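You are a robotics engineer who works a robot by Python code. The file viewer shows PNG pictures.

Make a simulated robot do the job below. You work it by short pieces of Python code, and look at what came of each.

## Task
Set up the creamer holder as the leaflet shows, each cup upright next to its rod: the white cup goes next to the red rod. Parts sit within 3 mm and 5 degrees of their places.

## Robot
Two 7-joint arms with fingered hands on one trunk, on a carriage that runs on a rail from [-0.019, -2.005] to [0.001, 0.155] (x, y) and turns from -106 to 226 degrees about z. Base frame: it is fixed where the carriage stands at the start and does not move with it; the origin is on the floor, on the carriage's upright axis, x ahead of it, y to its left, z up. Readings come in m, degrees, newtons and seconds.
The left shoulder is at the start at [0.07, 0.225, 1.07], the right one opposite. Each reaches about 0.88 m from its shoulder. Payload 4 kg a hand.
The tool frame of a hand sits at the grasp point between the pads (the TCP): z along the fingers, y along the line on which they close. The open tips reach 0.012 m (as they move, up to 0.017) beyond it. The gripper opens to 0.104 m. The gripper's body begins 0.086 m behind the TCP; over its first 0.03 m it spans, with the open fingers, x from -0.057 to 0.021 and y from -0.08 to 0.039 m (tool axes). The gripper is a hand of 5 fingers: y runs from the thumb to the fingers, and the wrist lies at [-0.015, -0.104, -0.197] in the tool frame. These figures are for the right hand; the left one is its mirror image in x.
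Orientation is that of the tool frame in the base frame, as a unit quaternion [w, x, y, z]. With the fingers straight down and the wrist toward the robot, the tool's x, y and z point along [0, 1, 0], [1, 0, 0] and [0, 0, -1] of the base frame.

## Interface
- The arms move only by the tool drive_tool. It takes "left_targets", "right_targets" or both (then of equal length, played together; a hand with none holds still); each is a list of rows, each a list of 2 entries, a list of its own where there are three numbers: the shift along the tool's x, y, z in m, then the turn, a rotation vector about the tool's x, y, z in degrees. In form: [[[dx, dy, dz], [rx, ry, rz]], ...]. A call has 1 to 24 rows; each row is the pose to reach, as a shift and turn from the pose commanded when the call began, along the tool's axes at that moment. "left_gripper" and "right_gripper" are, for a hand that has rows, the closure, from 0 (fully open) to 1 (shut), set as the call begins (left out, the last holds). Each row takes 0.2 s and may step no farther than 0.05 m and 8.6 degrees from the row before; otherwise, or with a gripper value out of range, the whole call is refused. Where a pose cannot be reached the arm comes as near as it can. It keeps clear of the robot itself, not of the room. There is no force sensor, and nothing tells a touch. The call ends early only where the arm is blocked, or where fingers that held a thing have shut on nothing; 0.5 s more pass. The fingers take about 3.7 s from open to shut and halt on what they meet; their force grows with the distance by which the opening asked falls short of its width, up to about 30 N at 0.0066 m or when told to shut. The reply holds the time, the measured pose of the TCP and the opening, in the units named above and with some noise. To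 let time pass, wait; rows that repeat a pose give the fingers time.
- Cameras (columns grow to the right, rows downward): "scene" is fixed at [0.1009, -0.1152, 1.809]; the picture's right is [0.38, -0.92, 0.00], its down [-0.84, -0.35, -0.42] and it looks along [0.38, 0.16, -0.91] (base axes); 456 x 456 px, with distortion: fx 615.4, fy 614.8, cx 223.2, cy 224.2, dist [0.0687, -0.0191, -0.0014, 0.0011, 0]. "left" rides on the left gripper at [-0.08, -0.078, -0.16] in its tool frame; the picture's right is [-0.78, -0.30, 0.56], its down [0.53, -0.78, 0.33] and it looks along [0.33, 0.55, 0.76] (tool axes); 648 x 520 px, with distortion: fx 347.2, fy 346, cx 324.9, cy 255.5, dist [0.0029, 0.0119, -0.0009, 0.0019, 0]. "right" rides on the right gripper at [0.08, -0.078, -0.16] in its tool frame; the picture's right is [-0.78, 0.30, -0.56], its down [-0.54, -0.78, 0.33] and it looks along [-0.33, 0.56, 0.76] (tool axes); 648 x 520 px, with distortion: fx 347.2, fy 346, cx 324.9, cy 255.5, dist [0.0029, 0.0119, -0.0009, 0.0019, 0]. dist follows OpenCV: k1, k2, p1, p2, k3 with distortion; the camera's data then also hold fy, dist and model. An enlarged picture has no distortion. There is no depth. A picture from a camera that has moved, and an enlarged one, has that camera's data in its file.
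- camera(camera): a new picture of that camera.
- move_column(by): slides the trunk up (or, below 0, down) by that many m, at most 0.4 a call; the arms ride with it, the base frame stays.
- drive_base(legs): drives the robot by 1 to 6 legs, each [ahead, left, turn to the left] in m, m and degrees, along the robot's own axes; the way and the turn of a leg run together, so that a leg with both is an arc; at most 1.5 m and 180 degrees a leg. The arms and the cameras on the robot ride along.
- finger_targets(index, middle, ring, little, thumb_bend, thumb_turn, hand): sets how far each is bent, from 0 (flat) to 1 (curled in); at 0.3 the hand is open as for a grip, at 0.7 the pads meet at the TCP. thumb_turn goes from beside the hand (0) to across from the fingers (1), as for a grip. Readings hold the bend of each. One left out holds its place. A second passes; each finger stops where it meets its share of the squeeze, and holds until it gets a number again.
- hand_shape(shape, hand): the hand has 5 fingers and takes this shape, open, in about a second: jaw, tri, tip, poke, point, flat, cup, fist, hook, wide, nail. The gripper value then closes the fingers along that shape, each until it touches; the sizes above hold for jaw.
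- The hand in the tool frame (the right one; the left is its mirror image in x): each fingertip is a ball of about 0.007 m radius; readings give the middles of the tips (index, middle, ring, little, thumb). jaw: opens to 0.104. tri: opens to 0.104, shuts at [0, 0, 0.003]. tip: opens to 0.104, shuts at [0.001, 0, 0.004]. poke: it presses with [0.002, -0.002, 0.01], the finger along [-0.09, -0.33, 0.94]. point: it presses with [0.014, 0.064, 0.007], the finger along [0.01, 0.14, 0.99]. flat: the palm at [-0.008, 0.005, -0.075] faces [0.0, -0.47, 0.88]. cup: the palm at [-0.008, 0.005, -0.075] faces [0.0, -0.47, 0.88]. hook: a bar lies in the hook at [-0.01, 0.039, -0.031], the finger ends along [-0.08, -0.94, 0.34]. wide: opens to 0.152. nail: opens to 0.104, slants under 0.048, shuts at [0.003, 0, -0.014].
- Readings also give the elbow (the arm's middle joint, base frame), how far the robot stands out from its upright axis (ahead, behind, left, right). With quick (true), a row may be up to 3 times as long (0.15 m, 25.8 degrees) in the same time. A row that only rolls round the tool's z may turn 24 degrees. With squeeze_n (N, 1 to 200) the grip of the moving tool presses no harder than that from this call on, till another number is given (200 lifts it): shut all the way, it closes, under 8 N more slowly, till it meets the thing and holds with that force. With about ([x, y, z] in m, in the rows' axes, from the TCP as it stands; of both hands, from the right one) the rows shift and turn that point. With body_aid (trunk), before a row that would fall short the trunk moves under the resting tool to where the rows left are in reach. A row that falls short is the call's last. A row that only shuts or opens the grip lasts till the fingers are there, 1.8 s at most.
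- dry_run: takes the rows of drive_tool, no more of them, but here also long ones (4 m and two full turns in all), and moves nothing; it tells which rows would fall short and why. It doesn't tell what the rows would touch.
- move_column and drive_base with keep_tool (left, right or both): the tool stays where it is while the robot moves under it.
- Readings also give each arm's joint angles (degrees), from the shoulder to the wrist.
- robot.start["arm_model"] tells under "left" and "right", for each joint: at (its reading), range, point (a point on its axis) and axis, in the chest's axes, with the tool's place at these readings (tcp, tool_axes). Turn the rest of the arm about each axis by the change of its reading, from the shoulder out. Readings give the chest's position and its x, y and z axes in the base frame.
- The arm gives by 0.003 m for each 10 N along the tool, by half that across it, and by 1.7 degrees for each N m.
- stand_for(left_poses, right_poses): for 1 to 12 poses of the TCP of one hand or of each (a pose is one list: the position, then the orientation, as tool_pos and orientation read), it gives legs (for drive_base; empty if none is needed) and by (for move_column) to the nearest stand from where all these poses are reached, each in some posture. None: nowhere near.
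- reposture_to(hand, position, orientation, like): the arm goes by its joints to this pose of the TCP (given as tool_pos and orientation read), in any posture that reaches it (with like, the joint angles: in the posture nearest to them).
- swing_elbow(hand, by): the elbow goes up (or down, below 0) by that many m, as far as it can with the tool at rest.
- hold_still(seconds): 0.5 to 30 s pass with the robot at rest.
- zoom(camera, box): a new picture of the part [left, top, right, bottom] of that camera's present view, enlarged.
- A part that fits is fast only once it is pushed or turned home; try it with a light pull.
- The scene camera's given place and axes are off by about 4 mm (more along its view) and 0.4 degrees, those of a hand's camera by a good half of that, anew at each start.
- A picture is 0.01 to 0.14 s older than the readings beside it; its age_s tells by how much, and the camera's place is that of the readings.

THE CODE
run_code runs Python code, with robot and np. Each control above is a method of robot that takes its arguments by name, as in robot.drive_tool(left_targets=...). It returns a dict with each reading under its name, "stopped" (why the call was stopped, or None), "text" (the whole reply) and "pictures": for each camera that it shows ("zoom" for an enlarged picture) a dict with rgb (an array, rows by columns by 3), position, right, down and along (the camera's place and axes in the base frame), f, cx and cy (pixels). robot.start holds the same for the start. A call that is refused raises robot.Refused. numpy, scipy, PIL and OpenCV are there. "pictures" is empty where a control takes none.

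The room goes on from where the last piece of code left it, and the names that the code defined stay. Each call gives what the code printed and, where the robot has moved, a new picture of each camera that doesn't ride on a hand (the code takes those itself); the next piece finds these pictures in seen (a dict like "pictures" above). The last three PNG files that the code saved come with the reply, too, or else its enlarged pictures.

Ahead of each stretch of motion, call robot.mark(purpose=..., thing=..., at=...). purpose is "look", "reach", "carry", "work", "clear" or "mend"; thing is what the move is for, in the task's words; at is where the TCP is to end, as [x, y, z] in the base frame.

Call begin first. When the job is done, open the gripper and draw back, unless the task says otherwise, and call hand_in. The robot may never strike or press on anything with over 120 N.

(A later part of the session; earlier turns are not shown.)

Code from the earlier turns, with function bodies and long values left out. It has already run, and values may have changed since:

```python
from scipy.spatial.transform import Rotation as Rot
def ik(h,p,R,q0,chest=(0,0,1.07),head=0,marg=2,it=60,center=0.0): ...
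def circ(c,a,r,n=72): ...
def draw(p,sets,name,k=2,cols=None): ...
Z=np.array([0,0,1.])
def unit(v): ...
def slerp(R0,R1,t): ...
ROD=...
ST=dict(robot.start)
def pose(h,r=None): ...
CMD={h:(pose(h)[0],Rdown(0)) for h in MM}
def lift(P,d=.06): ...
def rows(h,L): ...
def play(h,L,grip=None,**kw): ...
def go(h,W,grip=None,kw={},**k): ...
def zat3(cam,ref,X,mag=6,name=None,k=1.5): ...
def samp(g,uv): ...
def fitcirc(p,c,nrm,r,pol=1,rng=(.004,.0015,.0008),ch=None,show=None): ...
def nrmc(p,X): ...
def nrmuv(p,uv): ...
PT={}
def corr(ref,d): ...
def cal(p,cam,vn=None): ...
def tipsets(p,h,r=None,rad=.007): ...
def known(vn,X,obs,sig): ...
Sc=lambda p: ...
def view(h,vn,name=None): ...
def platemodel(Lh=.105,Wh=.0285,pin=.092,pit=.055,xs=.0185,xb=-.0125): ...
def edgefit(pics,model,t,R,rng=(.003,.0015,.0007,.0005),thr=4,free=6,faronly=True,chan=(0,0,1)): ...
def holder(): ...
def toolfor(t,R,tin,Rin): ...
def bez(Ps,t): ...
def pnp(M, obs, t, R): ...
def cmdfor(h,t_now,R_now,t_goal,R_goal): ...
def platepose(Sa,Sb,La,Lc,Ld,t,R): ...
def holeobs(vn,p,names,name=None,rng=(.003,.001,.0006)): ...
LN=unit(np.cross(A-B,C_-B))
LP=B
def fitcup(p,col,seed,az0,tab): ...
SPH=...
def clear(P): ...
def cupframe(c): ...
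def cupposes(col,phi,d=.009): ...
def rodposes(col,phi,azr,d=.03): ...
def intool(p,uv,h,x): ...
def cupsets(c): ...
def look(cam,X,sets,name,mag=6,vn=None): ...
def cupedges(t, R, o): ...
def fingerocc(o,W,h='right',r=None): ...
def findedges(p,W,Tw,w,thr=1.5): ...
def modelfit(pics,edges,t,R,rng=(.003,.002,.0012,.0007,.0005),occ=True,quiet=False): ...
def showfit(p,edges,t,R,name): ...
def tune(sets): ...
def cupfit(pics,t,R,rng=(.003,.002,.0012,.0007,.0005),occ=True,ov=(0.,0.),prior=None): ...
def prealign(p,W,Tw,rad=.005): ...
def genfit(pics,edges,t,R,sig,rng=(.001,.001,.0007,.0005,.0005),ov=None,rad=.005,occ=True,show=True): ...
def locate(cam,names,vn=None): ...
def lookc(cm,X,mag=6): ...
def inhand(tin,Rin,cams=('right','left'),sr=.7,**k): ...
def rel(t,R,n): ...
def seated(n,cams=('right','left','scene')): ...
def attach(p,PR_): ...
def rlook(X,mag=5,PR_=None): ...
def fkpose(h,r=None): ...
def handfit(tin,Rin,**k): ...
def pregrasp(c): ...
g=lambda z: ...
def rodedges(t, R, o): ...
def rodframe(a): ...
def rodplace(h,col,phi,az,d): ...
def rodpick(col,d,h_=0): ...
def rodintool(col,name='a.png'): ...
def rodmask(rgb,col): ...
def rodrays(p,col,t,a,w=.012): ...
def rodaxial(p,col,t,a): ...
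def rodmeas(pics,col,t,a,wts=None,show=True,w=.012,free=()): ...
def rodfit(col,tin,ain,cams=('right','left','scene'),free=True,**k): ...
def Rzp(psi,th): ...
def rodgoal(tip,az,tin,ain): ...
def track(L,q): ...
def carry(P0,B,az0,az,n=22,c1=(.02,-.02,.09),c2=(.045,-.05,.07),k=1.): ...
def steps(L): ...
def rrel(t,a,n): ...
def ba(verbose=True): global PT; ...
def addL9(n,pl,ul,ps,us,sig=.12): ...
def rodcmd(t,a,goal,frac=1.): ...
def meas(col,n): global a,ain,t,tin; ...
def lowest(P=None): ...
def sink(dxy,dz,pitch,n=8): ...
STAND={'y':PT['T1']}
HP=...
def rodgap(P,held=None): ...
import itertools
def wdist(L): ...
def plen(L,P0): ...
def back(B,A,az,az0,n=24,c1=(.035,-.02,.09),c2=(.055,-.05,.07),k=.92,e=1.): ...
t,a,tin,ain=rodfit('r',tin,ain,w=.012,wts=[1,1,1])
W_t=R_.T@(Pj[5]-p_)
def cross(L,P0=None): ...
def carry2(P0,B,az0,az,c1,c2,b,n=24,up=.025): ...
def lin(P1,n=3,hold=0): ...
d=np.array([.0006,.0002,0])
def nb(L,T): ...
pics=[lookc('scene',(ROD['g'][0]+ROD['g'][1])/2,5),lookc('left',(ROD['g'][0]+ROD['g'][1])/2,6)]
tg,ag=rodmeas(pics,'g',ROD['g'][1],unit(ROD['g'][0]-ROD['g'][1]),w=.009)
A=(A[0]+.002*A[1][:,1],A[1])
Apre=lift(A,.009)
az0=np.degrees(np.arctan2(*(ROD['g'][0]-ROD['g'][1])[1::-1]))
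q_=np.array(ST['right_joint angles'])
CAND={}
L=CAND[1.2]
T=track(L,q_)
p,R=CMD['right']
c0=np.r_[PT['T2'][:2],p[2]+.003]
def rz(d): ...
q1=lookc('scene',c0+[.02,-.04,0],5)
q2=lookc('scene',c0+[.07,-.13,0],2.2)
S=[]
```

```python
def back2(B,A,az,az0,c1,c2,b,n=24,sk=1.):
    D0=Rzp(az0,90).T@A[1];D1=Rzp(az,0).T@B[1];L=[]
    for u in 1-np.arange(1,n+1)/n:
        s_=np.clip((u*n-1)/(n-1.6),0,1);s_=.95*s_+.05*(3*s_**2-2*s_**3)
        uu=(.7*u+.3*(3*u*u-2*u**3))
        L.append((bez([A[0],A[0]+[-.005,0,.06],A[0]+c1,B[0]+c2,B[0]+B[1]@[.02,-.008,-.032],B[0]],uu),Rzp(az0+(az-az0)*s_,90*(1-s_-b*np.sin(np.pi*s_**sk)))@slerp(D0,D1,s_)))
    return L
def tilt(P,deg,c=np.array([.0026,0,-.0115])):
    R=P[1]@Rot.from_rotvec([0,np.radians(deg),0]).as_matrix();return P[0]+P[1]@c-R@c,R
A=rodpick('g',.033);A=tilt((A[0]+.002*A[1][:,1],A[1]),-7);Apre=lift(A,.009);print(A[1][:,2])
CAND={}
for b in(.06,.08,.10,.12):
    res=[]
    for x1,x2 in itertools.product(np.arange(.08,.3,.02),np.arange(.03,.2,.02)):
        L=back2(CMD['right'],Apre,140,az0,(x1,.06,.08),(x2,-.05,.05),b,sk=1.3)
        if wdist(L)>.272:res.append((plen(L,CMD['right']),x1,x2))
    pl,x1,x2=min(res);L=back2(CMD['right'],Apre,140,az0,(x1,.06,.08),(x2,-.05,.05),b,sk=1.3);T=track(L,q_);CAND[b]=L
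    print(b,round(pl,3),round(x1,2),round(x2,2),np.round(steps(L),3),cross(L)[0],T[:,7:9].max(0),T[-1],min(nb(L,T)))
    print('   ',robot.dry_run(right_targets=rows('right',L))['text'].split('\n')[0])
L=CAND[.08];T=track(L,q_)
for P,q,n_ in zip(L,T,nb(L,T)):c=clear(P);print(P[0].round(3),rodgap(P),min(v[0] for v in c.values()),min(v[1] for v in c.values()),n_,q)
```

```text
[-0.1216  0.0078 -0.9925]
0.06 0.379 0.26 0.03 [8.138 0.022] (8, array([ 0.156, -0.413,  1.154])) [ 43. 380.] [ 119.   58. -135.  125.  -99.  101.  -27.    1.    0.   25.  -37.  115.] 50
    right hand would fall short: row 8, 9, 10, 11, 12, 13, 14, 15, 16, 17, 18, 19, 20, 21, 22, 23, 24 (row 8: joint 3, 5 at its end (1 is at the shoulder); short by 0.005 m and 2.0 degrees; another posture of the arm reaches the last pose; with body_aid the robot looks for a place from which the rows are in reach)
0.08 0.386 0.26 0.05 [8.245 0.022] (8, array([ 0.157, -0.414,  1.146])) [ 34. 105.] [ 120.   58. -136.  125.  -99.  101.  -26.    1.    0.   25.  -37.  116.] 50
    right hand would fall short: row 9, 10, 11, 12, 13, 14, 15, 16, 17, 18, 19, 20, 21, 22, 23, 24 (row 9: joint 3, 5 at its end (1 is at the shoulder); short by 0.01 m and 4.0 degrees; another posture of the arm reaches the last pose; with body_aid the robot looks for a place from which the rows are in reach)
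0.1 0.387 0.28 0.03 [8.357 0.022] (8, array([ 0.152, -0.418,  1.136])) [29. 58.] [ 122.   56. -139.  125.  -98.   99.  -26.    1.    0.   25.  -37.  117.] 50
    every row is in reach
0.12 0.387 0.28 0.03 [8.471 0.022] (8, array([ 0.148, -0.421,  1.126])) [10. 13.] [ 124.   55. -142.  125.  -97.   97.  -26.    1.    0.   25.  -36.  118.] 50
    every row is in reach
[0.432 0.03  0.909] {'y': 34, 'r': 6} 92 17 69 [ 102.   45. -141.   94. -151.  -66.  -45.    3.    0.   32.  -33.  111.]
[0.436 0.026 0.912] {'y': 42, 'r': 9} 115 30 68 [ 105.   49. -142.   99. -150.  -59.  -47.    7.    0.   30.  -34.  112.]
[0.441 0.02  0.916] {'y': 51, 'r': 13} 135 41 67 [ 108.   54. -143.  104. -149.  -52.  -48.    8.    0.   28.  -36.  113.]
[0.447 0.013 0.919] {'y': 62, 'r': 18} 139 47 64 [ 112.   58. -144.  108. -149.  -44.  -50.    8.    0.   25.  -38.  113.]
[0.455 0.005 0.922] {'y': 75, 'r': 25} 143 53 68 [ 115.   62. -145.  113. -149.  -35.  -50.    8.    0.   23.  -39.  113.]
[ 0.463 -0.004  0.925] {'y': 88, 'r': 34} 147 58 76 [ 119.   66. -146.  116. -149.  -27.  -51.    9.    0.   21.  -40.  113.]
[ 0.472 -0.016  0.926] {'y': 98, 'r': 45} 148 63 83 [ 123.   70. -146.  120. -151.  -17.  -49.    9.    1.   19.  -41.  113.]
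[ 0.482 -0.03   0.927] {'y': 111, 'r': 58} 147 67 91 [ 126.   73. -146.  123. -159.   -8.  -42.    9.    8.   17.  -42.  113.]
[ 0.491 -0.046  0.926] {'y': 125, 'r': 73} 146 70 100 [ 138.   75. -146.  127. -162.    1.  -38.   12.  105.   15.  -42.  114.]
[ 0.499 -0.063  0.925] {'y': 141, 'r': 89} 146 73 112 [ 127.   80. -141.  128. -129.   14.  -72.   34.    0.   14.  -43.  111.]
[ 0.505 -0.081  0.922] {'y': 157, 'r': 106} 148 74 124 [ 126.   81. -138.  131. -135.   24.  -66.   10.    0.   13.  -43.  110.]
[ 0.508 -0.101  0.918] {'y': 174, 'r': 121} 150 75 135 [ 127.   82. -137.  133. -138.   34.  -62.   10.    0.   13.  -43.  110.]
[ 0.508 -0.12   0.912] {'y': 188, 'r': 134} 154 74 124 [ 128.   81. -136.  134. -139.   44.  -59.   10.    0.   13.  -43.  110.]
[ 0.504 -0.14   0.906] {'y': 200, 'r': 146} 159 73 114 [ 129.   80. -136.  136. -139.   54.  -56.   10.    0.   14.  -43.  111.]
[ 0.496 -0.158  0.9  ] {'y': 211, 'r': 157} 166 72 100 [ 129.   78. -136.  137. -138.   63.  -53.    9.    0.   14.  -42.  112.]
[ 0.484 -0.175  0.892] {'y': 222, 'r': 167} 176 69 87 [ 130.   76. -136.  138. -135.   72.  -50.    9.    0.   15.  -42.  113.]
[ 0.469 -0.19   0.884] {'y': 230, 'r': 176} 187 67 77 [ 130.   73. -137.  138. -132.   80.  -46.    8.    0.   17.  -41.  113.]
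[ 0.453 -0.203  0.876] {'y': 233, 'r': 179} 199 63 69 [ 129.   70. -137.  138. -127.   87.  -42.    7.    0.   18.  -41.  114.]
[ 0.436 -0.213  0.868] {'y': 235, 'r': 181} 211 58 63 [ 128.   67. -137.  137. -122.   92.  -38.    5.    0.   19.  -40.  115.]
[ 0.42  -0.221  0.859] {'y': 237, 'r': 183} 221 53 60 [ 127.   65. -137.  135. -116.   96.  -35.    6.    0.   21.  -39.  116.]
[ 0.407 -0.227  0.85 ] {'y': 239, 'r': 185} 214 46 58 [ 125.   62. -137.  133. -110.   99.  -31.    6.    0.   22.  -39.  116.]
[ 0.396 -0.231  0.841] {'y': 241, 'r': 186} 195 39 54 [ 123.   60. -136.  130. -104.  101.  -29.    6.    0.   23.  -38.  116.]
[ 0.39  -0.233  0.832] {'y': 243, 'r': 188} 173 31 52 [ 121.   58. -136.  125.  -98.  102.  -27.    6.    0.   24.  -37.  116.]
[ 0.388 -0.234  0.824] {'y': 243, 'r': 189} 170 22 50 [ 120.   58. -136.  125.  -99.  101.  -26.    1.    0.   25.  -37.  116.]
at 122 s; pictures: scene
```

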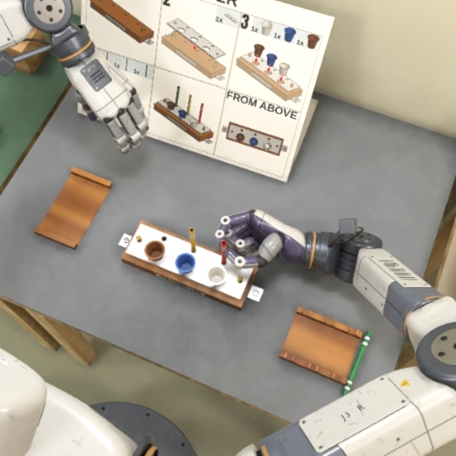

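```python
L=back2(CMD['right'],Apre,140,az0,(.26,.06,.08),(.055,-.05,.05),.13,sk=1.3);T=track(L,q_)
print(steps(L),wdist(L),cross(L)[0],T[:,7:9].max(0))
for p,R in L[:5]:print('rod in tool',(R.T@(np.r_[PT['T2'][:2],p[2]]-p)*1e3).round(1))
txt=robot.dry_run(right_targets=rows('right',L))['text'];print(txt)
assert txt.startswith('every row') and steps(L)[0]<8.58
robot.mark(purpose='clear',thing='red rod',at=CMD['right'][0].tolist())
play('right',[CMD['right']],grip=1-.019/.104)
assert ST['right_finger_gap']>.016
robot.mark(purpose='reach',thing='green rod',at=A[0].tolist())
play('right',L)
pp=rodintool('g')
for cm,nm,mg in(('left','b.png',6),('scene','c.png',5)):
    q1=lookc(cm,A[0]+[0,0,.012],mg);draw(q1,[np.array(ROD['g'])],nm,1.6)
```

```text
(np.float64(8.530249799684563), np.float64(0.022443602420093113)) 0.26950419700456457 (8, array([ 0.149, -0.421,  1.122])) [11.  0.]
rod in tool [-0.  -1.1 -4.8]
rod in tool [ 0.  -0.6  1.3]
rod in tool [ 0.6 -1.8  8.6]
rod in tool [ 1.9 -5.1 17.1]
rod in tool [  4.1 -10.9  26.6]
every row is in reach
right fingertips at the last pose, as now bent (base frame): [[0.395, -0.241, 0.835], [0.389, -0.231, 0.881], [0.373, -0.228, 0.89], [0.362, -0.226, 0.896], [0.395, -0.224, 0.837]]
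right t 122.9 stopped: None | pos [0.4306 0.0346 0.9043] err mm [ 1.3  0.4 -1.2] deg [0.08 0.49 0.15] gap 0.0189 
  q [100.2, 42.9, -140.4, 91.9, -151.1, -69.2, -44.0] elbow [0.3276, -0.3156, 1.1073] chest [0.001, 0.1318, 1.0747] 
  bend [0.72, 0.93, 0.96, 0.97, 0.5, 1.0] tips [[0.0031, 0.0167, -0.0128], [-0.0086, -0.0039, -0.0482], [-0.0248, -0.0074, -0.0562], [-0.0367, -0.0074, -0.0618], [0.0029, -0.017, -0.0147]]
right t 128.2 stopped: None | pos [ 0.3909 -0.2341  0.8217] err mm [ 2.6 -0.5 -1.8] deg [-0.21 -0.11  0.35] gap 0.0189 
  q [108.6, 61.9, -122.7, 125.0, -102.8, 108.0, -28.0] elbow [0.2411, -0.3838, 1.12] chest [0.0009, 0.1314, 1.0742] 
  bend [0.72, 0.93, 0.95, 0.96, 0.5, 1.0] tips [[0.0031, 0.0167, -0.0128], [-0.0084, -0.0041, -0.0476], [-0.025, -0.0072, -0.0552], [-0.0367, -0.0074, -0.0618], [0.0029, -0.017, -0.0147]]
fit n [72] med {0: 0.15, 2: 0.02, 3: 0.04} oval [-0. -0.] cam off [[0.0, 0.0, 0.0]]
top in tool [36.3008 -1.2888 -6.3412] axis [ 0.9942  0.0082 -0.1073] at pinch [ 2.6    -1.5652 -2.7041] implied tool err [ 0.2221  0.464  -1.1482]
at 128 s; pictures: scene, a.png, b.png, c.png
```

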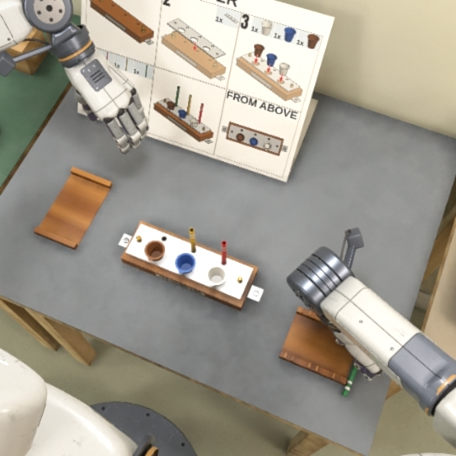

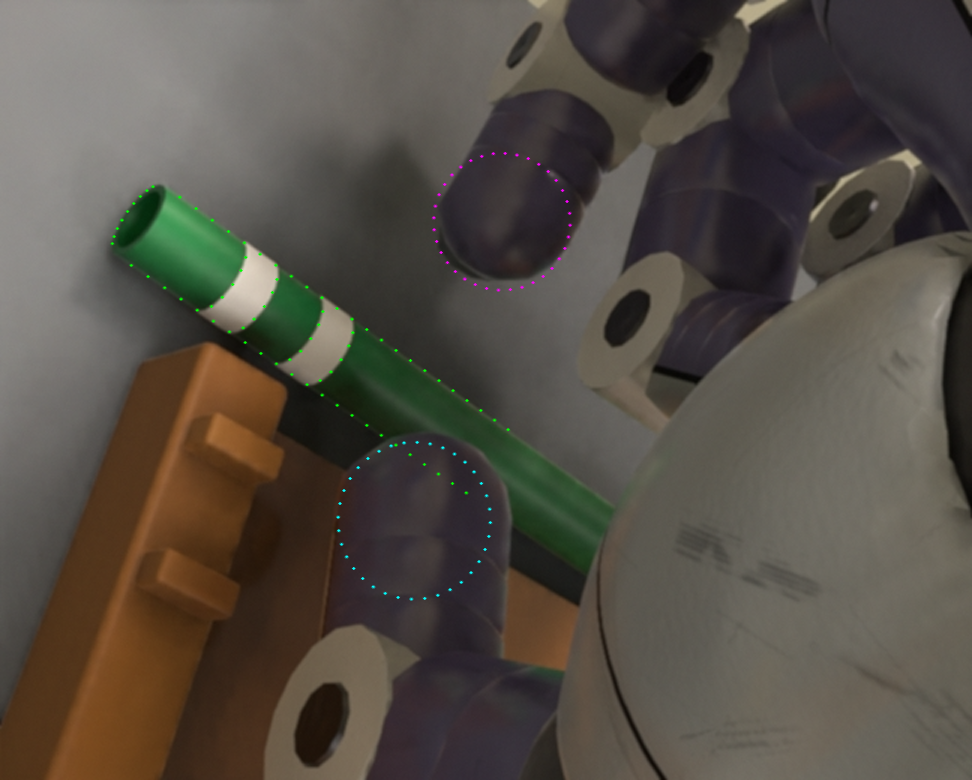

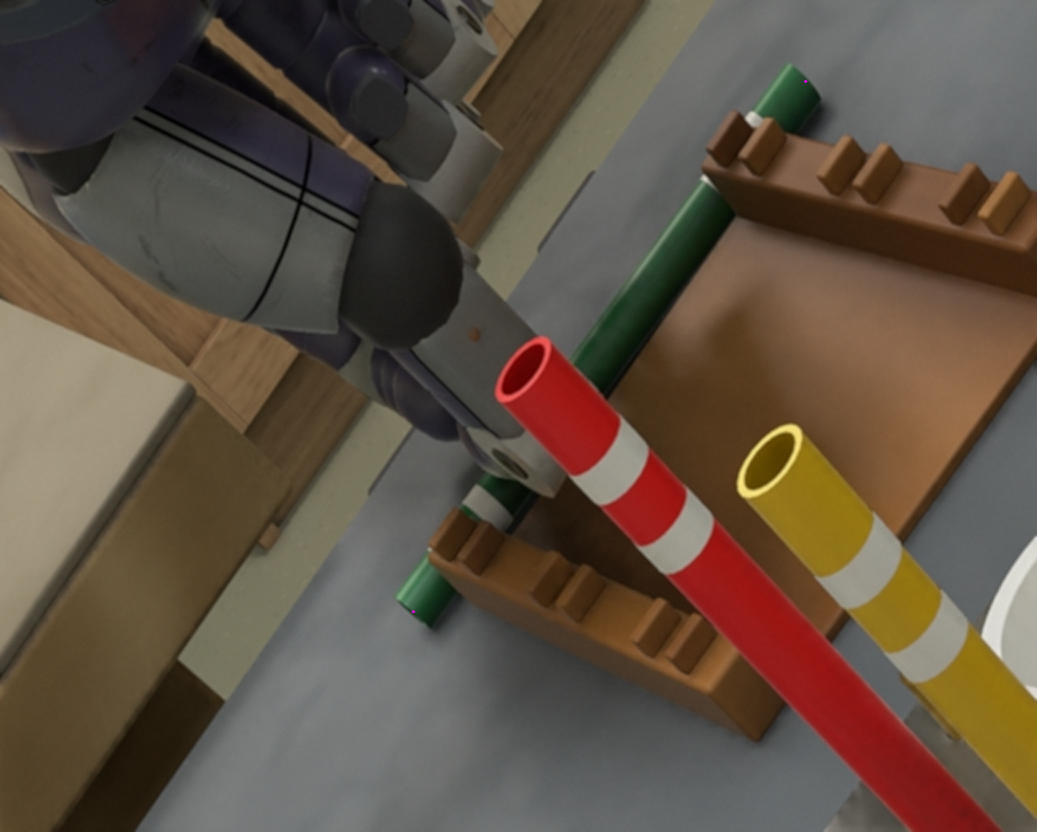

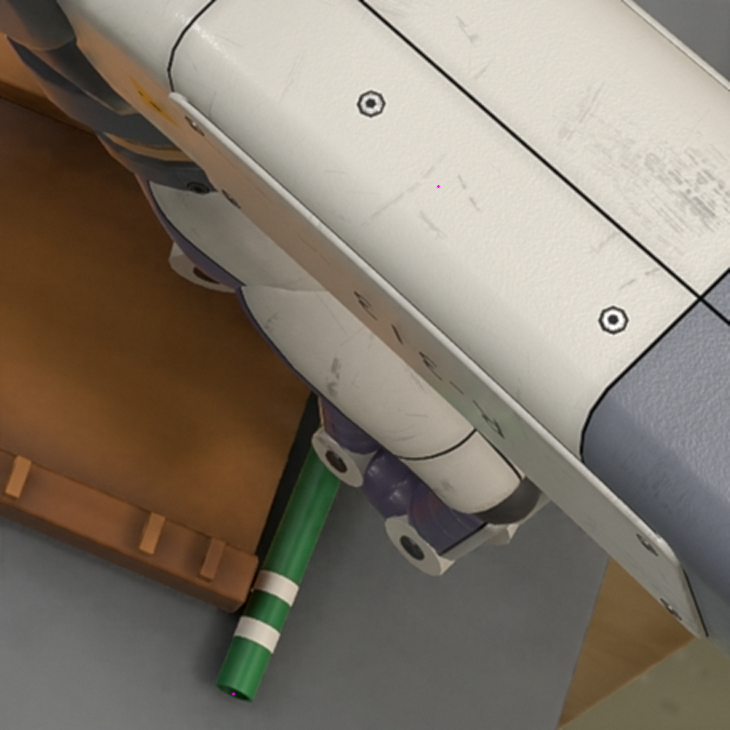

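```python
p,R=CMD['right'];P=(p+.0004*R[:,1],R)
play('right',[lift(P,-.003),lift(P,-.0065),lift(P,-.0088)],grip=1-.0155/.104)
pp=rodintool('g','c.png')
play('right',[CMD['right']],grip=1.0,squeeze_n=5)
pp=rodintool('g','b.png')
```

```text
right t 129.3 stopped: None | pos [ 0.3905 -0.2346  0.8154] err mm [ 2.2 -0.6  0.7] deg [-0.21 -0.11  0.35] gap 0.0152 
  q [107.6, 61.7, -123.0, 124.7, -103.6, 107.3, -27.7] elbow [0.2417, -0.3842, 1.1155] chest [0.0008, 0.1316, 1.0743] 
  bend [0.73, 0.93, 0.95, 0.96, 0.5, 1.0] tips [[0.0032, 0.0142, -0.0147], [-0.009, -0.0026, -0.0472], [-0.025, -0.0072, -0.0552], [-0.0365, -0.0075, -0.0626], [0.0014, -0.0144, -0.015]]
fit n [72] med {0: 0.12, 2: 0.01, 3: 0.05} oval [-0. -0.] cam off [[0.0, -0.0, 0.0]]
top in tool [ 35.124   -1.7098 -13.4317] axis [ 0.9938  0.0155 -0.1101] at pinch [ 2.6    -2.2179 -9.8286] implied tool err [0.5409 0.3994 0.4729]
right t 130.7 stopped: None | pos [ 0.3905 -0.2346  0.8154] err mm [ 2.2 -0.6  0.7] deg [-0.21 -0.11  0.35] gap 0.0034 
  q [107.6, 61.7, -123.0, 124.7, -103.6, 107.3, -27.7] elbow [0.2417, -0.3842, 1.1155] chest [0.0008, 0.1316, 1.0743] 
  bend [0.75, 0.95, 0.98, 0.98, 0.5, 1.0] tips [[0.0036, 0.0067, -0.0142], [-0.0091, -0.0038, -0.0501], [-0.0251, -0.0066, -0.0596], [-0.0356, -0.0076, -0.0657], [0.0019, -0.0114, -0.0157]]
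fit n [71] med {0: 0.13, 2: 0.03, 3: 0.03} oval [-0. -0.] cam off [[0.0, 0.0, 0.0]]
top in tool [ 35.0521  -2.6645 -13.4985] axis [ 0.9941  0.0014 -0.1089] at pinch [ 2.6    -2.7114 -9.9441] implied tool err [ 0.549  -0.5575  0.4013]
at 131 s; pictures: scene, c.png, a.png, b.png
```

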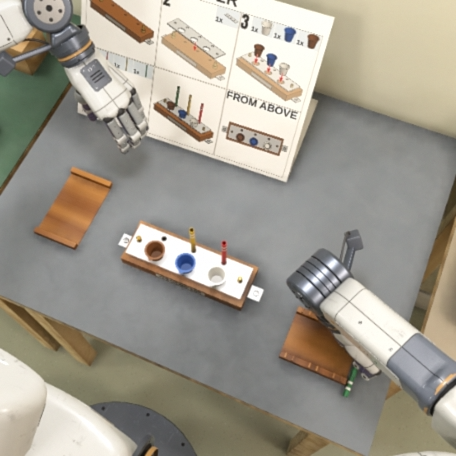

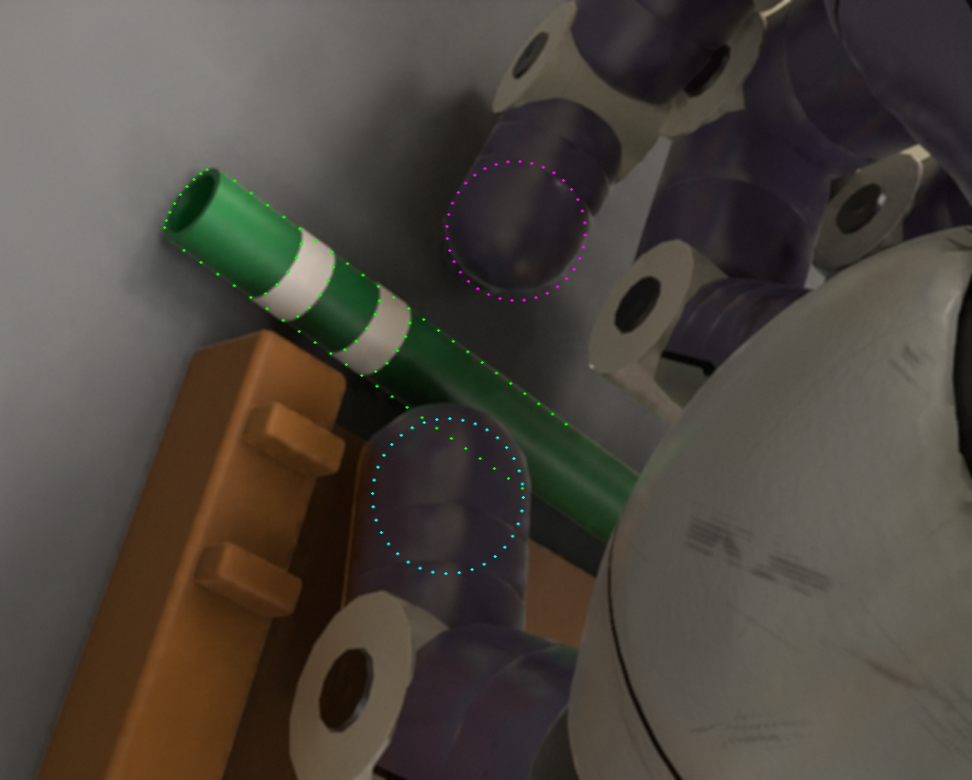

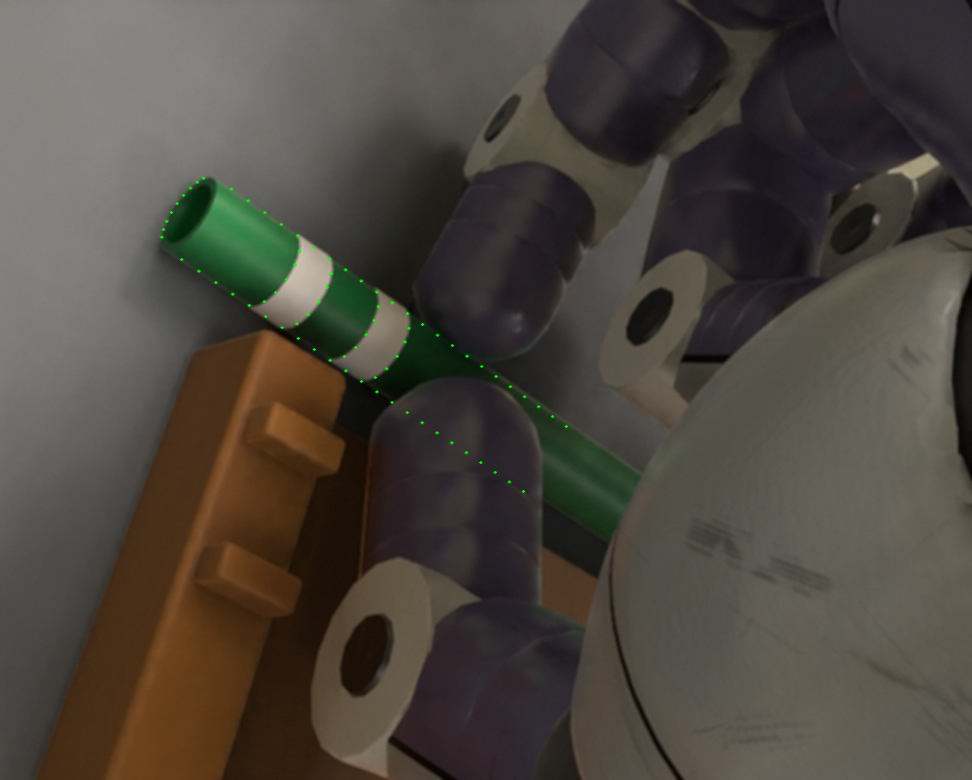

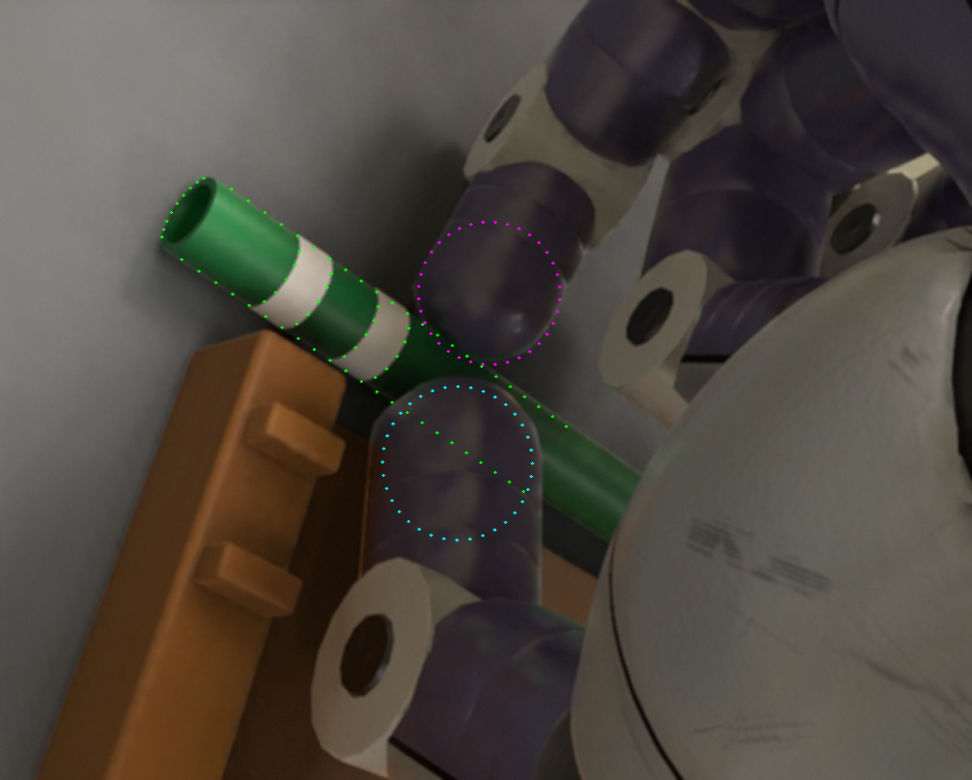

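```python
P=CMD['right']
ain=unit(np.array([.9941,.0014,-.1089]));tin=np.array([.03505,-.00266,-.0135])-.112*ain
Bq=rodgoal(PT['T0']+[0,0,-.028],168,tin,ain)
robot.mark(purpose='carry',thing='green rod',at=Bq[0].tolist())
play('right',[(P[0]+[0,-.04*d,d],P[1]) for d in(.004,.011,.019,.027,.035)])
pp=rodintool('g','c.png')
t,a,tin,ain=rodfit('g',tin,ain,w=.012,wts=[1,1,1])
```

```text
right t 132.1 stopped: None | pos [ 0.3897 -0.2353  0.8502] err mm [1.4 0.1 0.5] deg [ 0.02 -0.23  0.34] gap 0.0032 
  q [111.5, 63.1, -120.4, 125.7, -100.2, 111.4, -30.0] elbow [0.2323, -0.389, 1.1274] chest [0.0008, 0.1315, 1.0742] 
  bend [0.76, 0.99, 1.0, 1.0, 0.5, 1.0] tips [[0.0036, 0.0067, -0.0142], [-0.0078, -0.0023, -0.0575], [-0.0245, -0.0051, -0.0635], [-0.0356, -0.0062, -0.0685], [0.0021, -0.012, -0.0148]]
fit n [49] med {0: 0.07, 3: 0.14} oval [-0.  0.] cam off [[-0.0, -0.0, -0.0]]
top in tool [ 50.8168 -24.1089 -18.4337] axis [ 0.9157 -0.1327 -0.3793] at pinch [  2.6    -17.1194   1.5407] implied tool err [-16.8865 -19.5756 -37.7333]
  view0 n=25 z 53..112 width 7.60 res 0.03 bands [-0.05  0.05] off [ 0.2  0.2 -0. ]
  view1 n=0  bands [] off [-0. -0.  0.]
  view2 n=53 z 0..47 width 7.47 res 0.02 bands [-0.04  0.03] off [-0. -0.  0.]
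tip in tool [-75.3467   0.3904  -1.0563] axis [ 0.9921 -0.0452 -0.1166] at pinch [  3.      -3.1753 -10.2676]
at 132 s; pictures: scene, a.png, b.png, c.png
```

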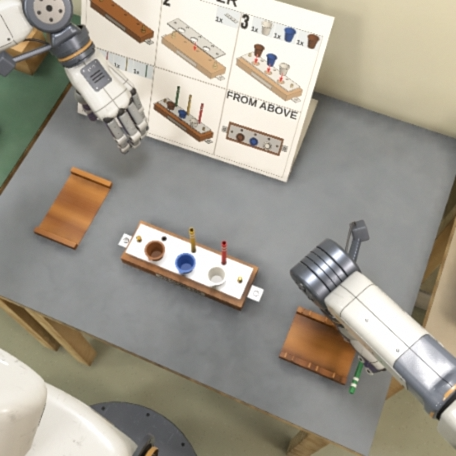

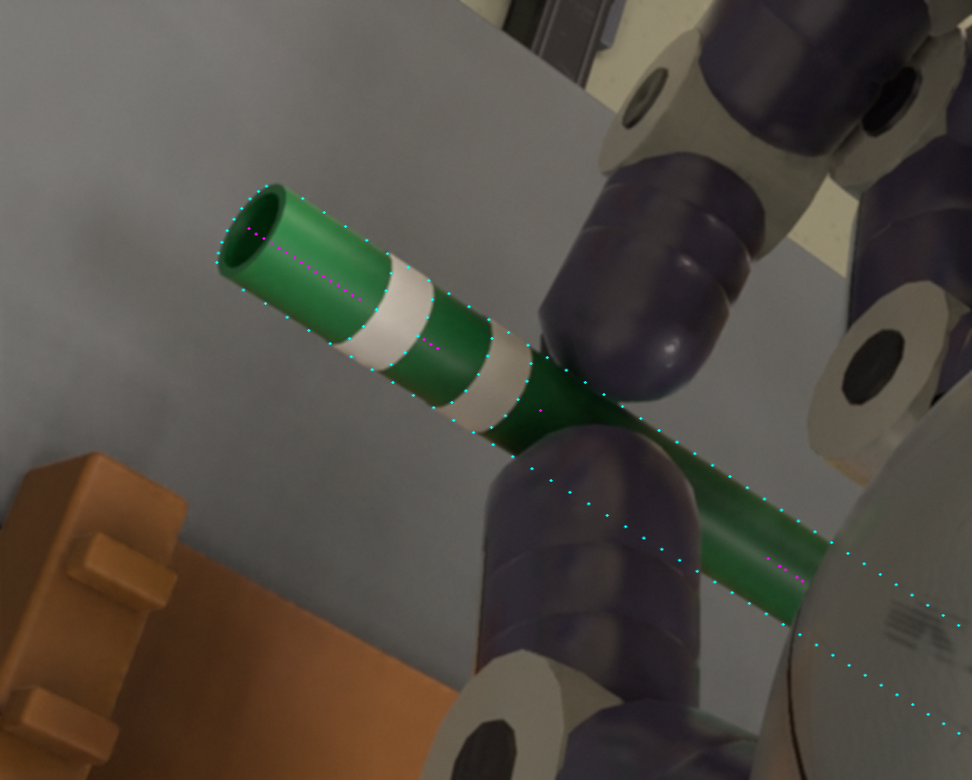

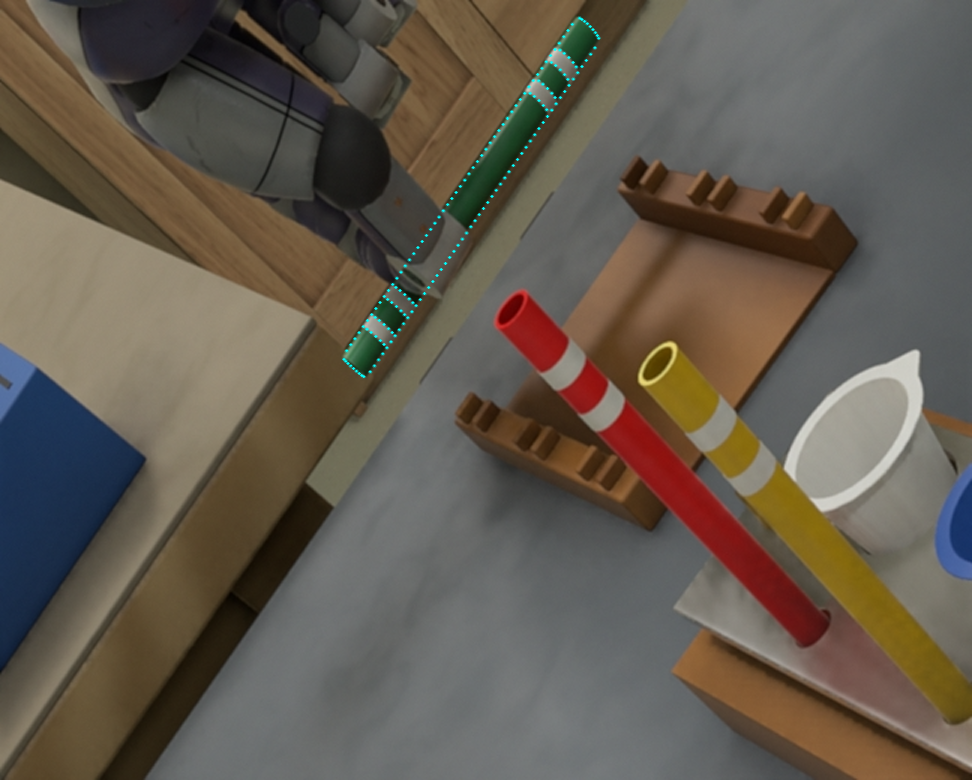

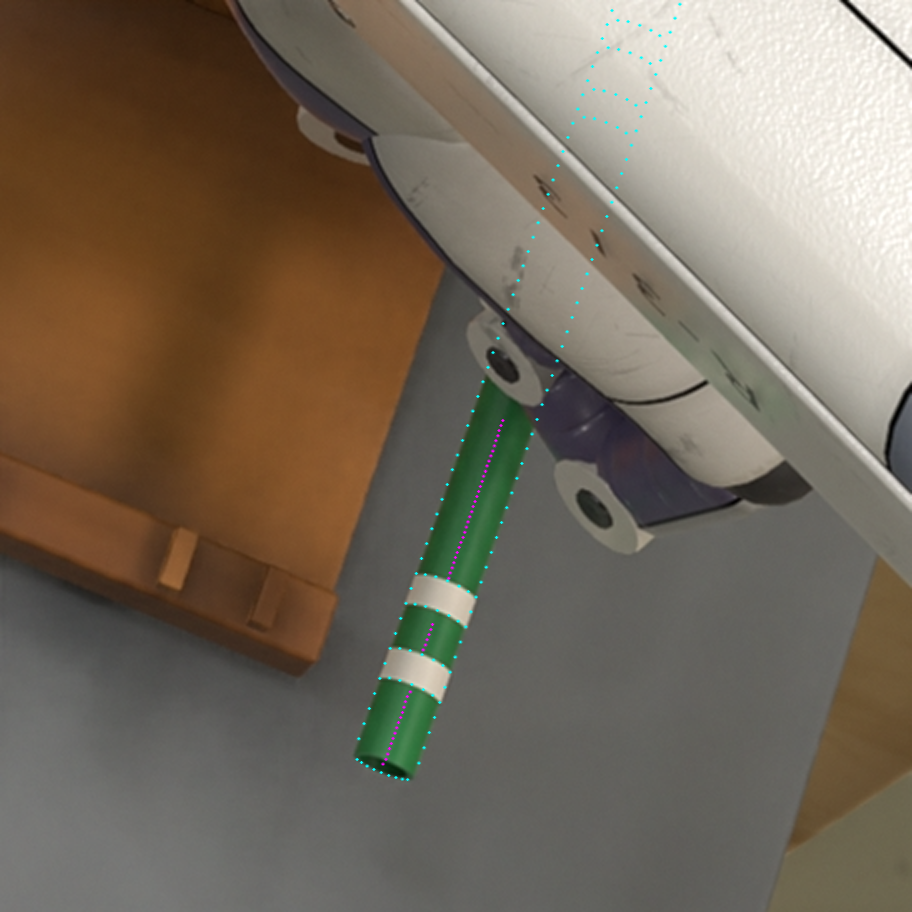

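```python
pl_,Rl=pose('left');LT=np.array([pl_+Rl@x for x in np.array(ST['left_fingertips'])]);print(LT,PICS[1]['position'])
q_=np.array(ST['right_joint angles'])
def carry3(P0,B,az0,az,c1,c2,c3,b,n=24,sk=1.):
    D0=Rzp(az0,90).T@P0[1];D1=Rzp(az,0).T@B[1];L=[]
    w=np.ones(n);w[:2]=[.5,.85];w[-1]=.6;U=np.cumsum(w)/w.sum()
    for u in U:
        L.append((bez([P0[0],P0[0]+c1,B[0]+c2,B[0]+c3,B[0]],u),Rzp(az0+(az-az0)*u,90*(1-u-b*np.sin(np.pi*u**sk)))@slerp(D0,D1,u)))
    return L
B=rodgoal(PT['T0']+[.03,0,.025],150,tin,ain)
CAND={}
for b in(0,.03,.06,.09,.12):
    res=[]
    for x1,x2 in itertools.product(np.arange(.06,.2,.02),np.arange(.0,.16,.01)):
        L=carry3(CMD['right'],B,az0,150,(x1,.06,.05),(x2,-.17,.0),(.035,-.035,.012),b)
        if wdist(L)>.275:res.append((plen(L,CMD['right'])+.05*x1,x1,x2))
    pl,x1,x2=min(res);L=carry3(CMD['right'],B,az0,150,(x1,.06,.05),(x2,-.17,.0),(.035,-.035,.012),b);T=track(L,q_);CAND[b]=L
    print(b,round(pl,3),round(x1,2),round(x2,2),np.round(steps(L),3),cross(L)[-1],T[:,7:9].max(0),T[-1],min(nb(L,T)))
L=CAND[.06];T=track(L,q_)
for P,q,n_ in zip(L,T,nb(L,T)):c=clear(P);print(P[0].round(3),(P[0]+P[1]@tin).round(3),rodgap(P,(tin,ain)),min(v[0] for v in c.values()),min(v[1] for v in c.values()),n_,q)
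print(robot.dry_run(right_targets=rows('right',L))['text'])
for az in(165,168,172):
  for dz in(.002,-.012,-.028):
    Bg=rodgoal(PT['T0']+[0,0,dz],az,tin,ain);print(az,dz,rodgap(Bg),clear(Bg)['wrist'],round(1e3*min(np.linalg.norm(Bg[0]+Bg[1]@c-x)-r-.01 for c,r in HP for x in LT)),ik('right',*Bg,T[-1,:7],np.array(ST['chest position']))[0].round())
```

```text
[[0.5347 0.249  0.9217]
 [0.5516 0.2428 0.922 ]
 [0.5661 0.2361 0.9253]
 [0.5783 0.2289 0.9386]
 [0.5722 0.3258 0.9216]] [0.511  0.3914 1.087 ]
0 0.448 0.1 0.08 [7.753 0.023] (14, array([ 0.234, -0.346,  1.232])) [26.  2.] [  60.   31.  -61.   83.  -37.   70. -171.    5.    1.   34.  -25.   93.] 42
0.03 0.452 0.12 0.07 [7.858 0.024] (14, array([ 0.232, -0.356,  1.218])) [27.  1.] [  60.   31.  -61.   83.  -37.   70. -171.    5.    1.   34.  -25.   93.] 42
0.06 0.455 0.12 0.08 [8.059 0.024] (14, array([ 0.23 , -0.364,  1.204])) [31.  1.] [  60.   31.  -61.   83.  -37.   70. -171.    5.    1.   34.  -25.   93.] 37
0.09 0.46 0.14 0.07 [8.27  0.025] (14, array([ 0.227, -0.373,  1.189])) [39.  1.] [  60.   31.  -61.   83.  -37.   70. -171.    5.    1.   34.  -25.   93.] 37
0.12 0.463 0.14 0.08 [8.491 0.025] (13, array([ 0.225, -0.38 ,  1.175])) [19.  9.] [ 109.   21. -142.   83. -143.  -70.  -42.    4.    0.   38.  -20.  116.] 60
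[ 0.399 -0.23   0.854] [ 0.324 -0.23   0.861] {'y': 239, 'y_rod': 299, 'r': 185, 'r_rod': 244} 188 52 60 [ 112.   63. -120.  127. -102.  110.  -31.    2.    0.   23.  -39.  113.]
[ 0.415 -0.22   0.862] [ 0.34  -0.227  0.863] {'y': 229, 'y_rod': 285, 'r': 174, 'r_rod': 230} 198 59 70 [ 113.   62. -119.  129. -106.  108.  -33.    4.    0.   24.  -39.  113.]
[ 0.432 -0.206  0.87 ] [ 0.358 -0.221  0.866] {'y': 218, 'y_rod': 269, 'r': 164, 'r_rod': 214} 211 66 82 [ 114.   62. -119.  131. -111.  105.  -36.    5.    0.   24.  -39.  114.]
[ 0.447 -0.19   0.879] [ 0.376 -0.214  0.869] {'y': 208, 'y_rod': 252, 'r': 155, 'r_rod': 198} 206 72 92 [ 114.   62. -118.  133. -116.  102.  -38.    5.    0.   23.  -39.  114.]
[ 0.461 -0.174  0.887] [ 0.394 -0.205  0.871] {'y': 200, 'y_rod': 235, 'r': 147, 'r_rod': 181} 197 78 103 [ 115.   63. -118.  135. -120.   97.  -41.    5.    0.   23.  -39.  114.]
[ 0.472 -0.156  0.896] [ 0.411 -0.194  0.874] {'y': 192, 'y_rod': 217, 'r': 139, 'r_rod': 165} 190 83 116 [ 115.   64. -117.  136. -124.   92.  -44.    5.    0.   22.  -39.  114.]
[ 0.482 -0.137  0.903] [ 0.427 -0.18   0.876] {'y': 181, 'y_rod': 200, 'r': 126, 'r_rod': 149} 183 86 130 [ 115.   66. -116.  137. -128.   85.  -47.    6.    0.   21.  -40.  113.]
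[ 0.49  -0.117  0.911] [ 0.442 -0.165  0.878] {'y': 167, 'y_rod': 182, 'r': 113, 'r_rod': 132} 177 90 145 [ 115.   68. -116.  138. -130.   78.  -50.    7.    0.   21.  -40.  113.]
[ 0.496 -0.097  0.918] [ 0.455 -0.148  0.88 ] {'y': 153, 'y_rod': 165, 'r': 100, 'r_rod': 117} 171 92 161 [ 114.   69. -115.  138. -132.   71.  -53.    8.    0.   20.  -40.  112.]
[ 0.501 -0.076  0.925] [ 0.468 -0.129  0.882] {'y': 140, 'y_rod': 148, 'r': 87, 'r_rod': 104} 167 95 177 [ 113.   70. -115.  137. -133.   62.  -56.    8.    0.   19.  -41.  112.]
[ 0.504 -0.056  0.931] [ 0.479 -0.109  0.884] {'y': 127, 'y_rod': 133, 'r': 75, 'r_rod': 92} 163 97 175 [ 112.   71. -114.  136. -133.   53.  -59.    9.    0.   19.  -41.  112.]
[ 0.506 -0.035  0.936] [ 0.488 -0.088  0.886] {'y': 112, 'y_rod': 118, 'r': 64, 'r_rod': 82} 158 98 166 [ 111.   71. -114.  134. -132.   44.  -63.    9.    0.   19.  -41.  111.]
[ 0.506 -0.014  0.941] [ 0.495 -0.065  0.887] {'y': 97, 'y_rod': 105, 'r': 54, 'r_rod': 73} 153 99 158 [ 111.   70. -115.  131. -128.   35.  -68.    9.    0.   20.  -41.  111.]
[0.506 0.006 0.946] [ 0.5   -0.043  0.888] {'y': 83, 'y_rod': 94, 'r': 45, 'r_rod': 65} 147 100 154 [ 111.   69. -116.  128. -122.   26.  -75.    9.    0.   21.  -40.  112.]
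[0.504 0.025 0.949] [ 0.504 -0.019  0.889] {'y': 69, 'y_rod': 83, 'r': 40, 'r_rod': 60} 143 100 145 [ 112.   66. -120.  125. -110.   17.  -87.   12.    0.   22.  -40.  112.]
[0.501 0.044 0.952] [0.505 0.004 0.889] {'y': 57, 'y_rod': 72, 'r': 36, 'r_rod': 57} 140 100 143 [ 112.   63. -122.  121.  -79.   11. -118.   31.    0.   23.  -39.  113.]
[0.497 0.062 0.955] [0.505 0.026 0.889] {'y': 47, 'y_rod': 62, 'r': 34, 'r_rod': 58} 137 99 117 [  97.   62. -104.  117.  -58.   17. -143.   25.    0.   25.  -39.  109.]
[0.492 0.079 0.956] [0.503 0.048 0.889] {'y': 39, 'y_rod': 54, 'r': 36, 'r_rod': 62} 133 97 98 [  86.   59.  -93.  113.  -46.   24. -157.   14.    0.   26.  -38.  106.]
[0.487 0.094 0.957] [0.499 0.068 0.888] {'y': 33, 'y_rod': 48, 'r': 40, 'r_rod': 68} 128 95 81 [  80.   55.  -87.  108.  -38.   31. -166.    9.    0.   28.  -36.  104.]
[0.482 0.108 0.958] [0.494 0.087 0.887] {'y': 31, 'y_rod': 45, 'r': 45, 'r_rod': 76} 124 93 68 [  76.   51.  -82.  103.  -34.   38. -171.    7.    0.   29.  -35.  102.]
[0.476 0.12  0.958] [0.488 0.104 0.885] {'y': 31, 'y_rod': 46, 'r': 49, 'r_rod': 85} 119 90 49 [  69.   46.  -74.   98.  -35.   47. -171.    9.    1.   31.  -32.   99.]
[0.469 0.131 0.957] [0.48  0.118 0.883] {'y': 30, 'y_rod': 49, 'r': 53, 'r_rod': 94} 96 87 37 [  64.   40.  -68.   92.  -36.   56. -171.    9.    1.   32.  -30.   96.]
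[0.463 0.139 0.955] [0.472 0.13  0.881] {'y': 29, 'y_rod': 53, 'r': 59, 'r_rod': 102} 74 83 43 [  61.   34.  -63.   87.  -37.   65. -171.    9.    1.   33.  -27.   94.]
[0.459 0.143 0.954] [0.466 0.136 0.879] {'y': 29, 'y_rod': 55, 'r': 62, 'r_rod': 106} 61 80 50 [  60.   31.  -61.   83.  -37.   70. -171.    5.    1.   34.  -25.   93.]
every row is in reach
right fingertips at the last pose, as now bent (base frame): [[0.475, 0.143, 0.958], [0.509, 0.113, 0.952], [0.515, 0.105, 0.936], [0.519, 0.1, 0.926], [0.467, 0.126, 0.957]]
165 0.002 {'y': 7, 'r': 55} (37, 63) 77 [  53.   21.  -51.   77.  -47.   90. -170.]
165 -0.012 {'y': 7, 'r': 55} (31, 49) 76 [  50.   19.  -47.   75.  -50.   92. -170.]
165 -0.028 {'y': 7, 'r': 55} (23, 33) 76 [  47.   16.  -43.   74.  -55.   95. -170.]
168 0.002 {'y': 9, 'r': 58} (31, 63) 76 [  53.   18.  -49.   74.  -48.   94. -170.]
168 -0.012 {'y': 9, 'r': 58} (24, 49) 74 [  50.   16.  -45.   73.  -52.   97. -170.]
168 -0.028 {'y': 9, 'r': 58} (16, 33) 74 [  47.   14.  -41.   71.  -57.  100. -170.]
172 0.002 {'y': 12, 'r': 61} (22, 63) 74 [  53.   15.  -47.   70.  -50.  100. -170.]
172 -0.012 {'y': 12, 'r': 61} (16, 49) 72 [  51.   13.  -43.   69.  -54.  102. -170.]
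172 -0.028 {'y': 12, 'r': 61} (8, 33) 72 [  48.   10.  -38.   68.  -60.  106. -170.]
at 132 s; pictures: scene
```

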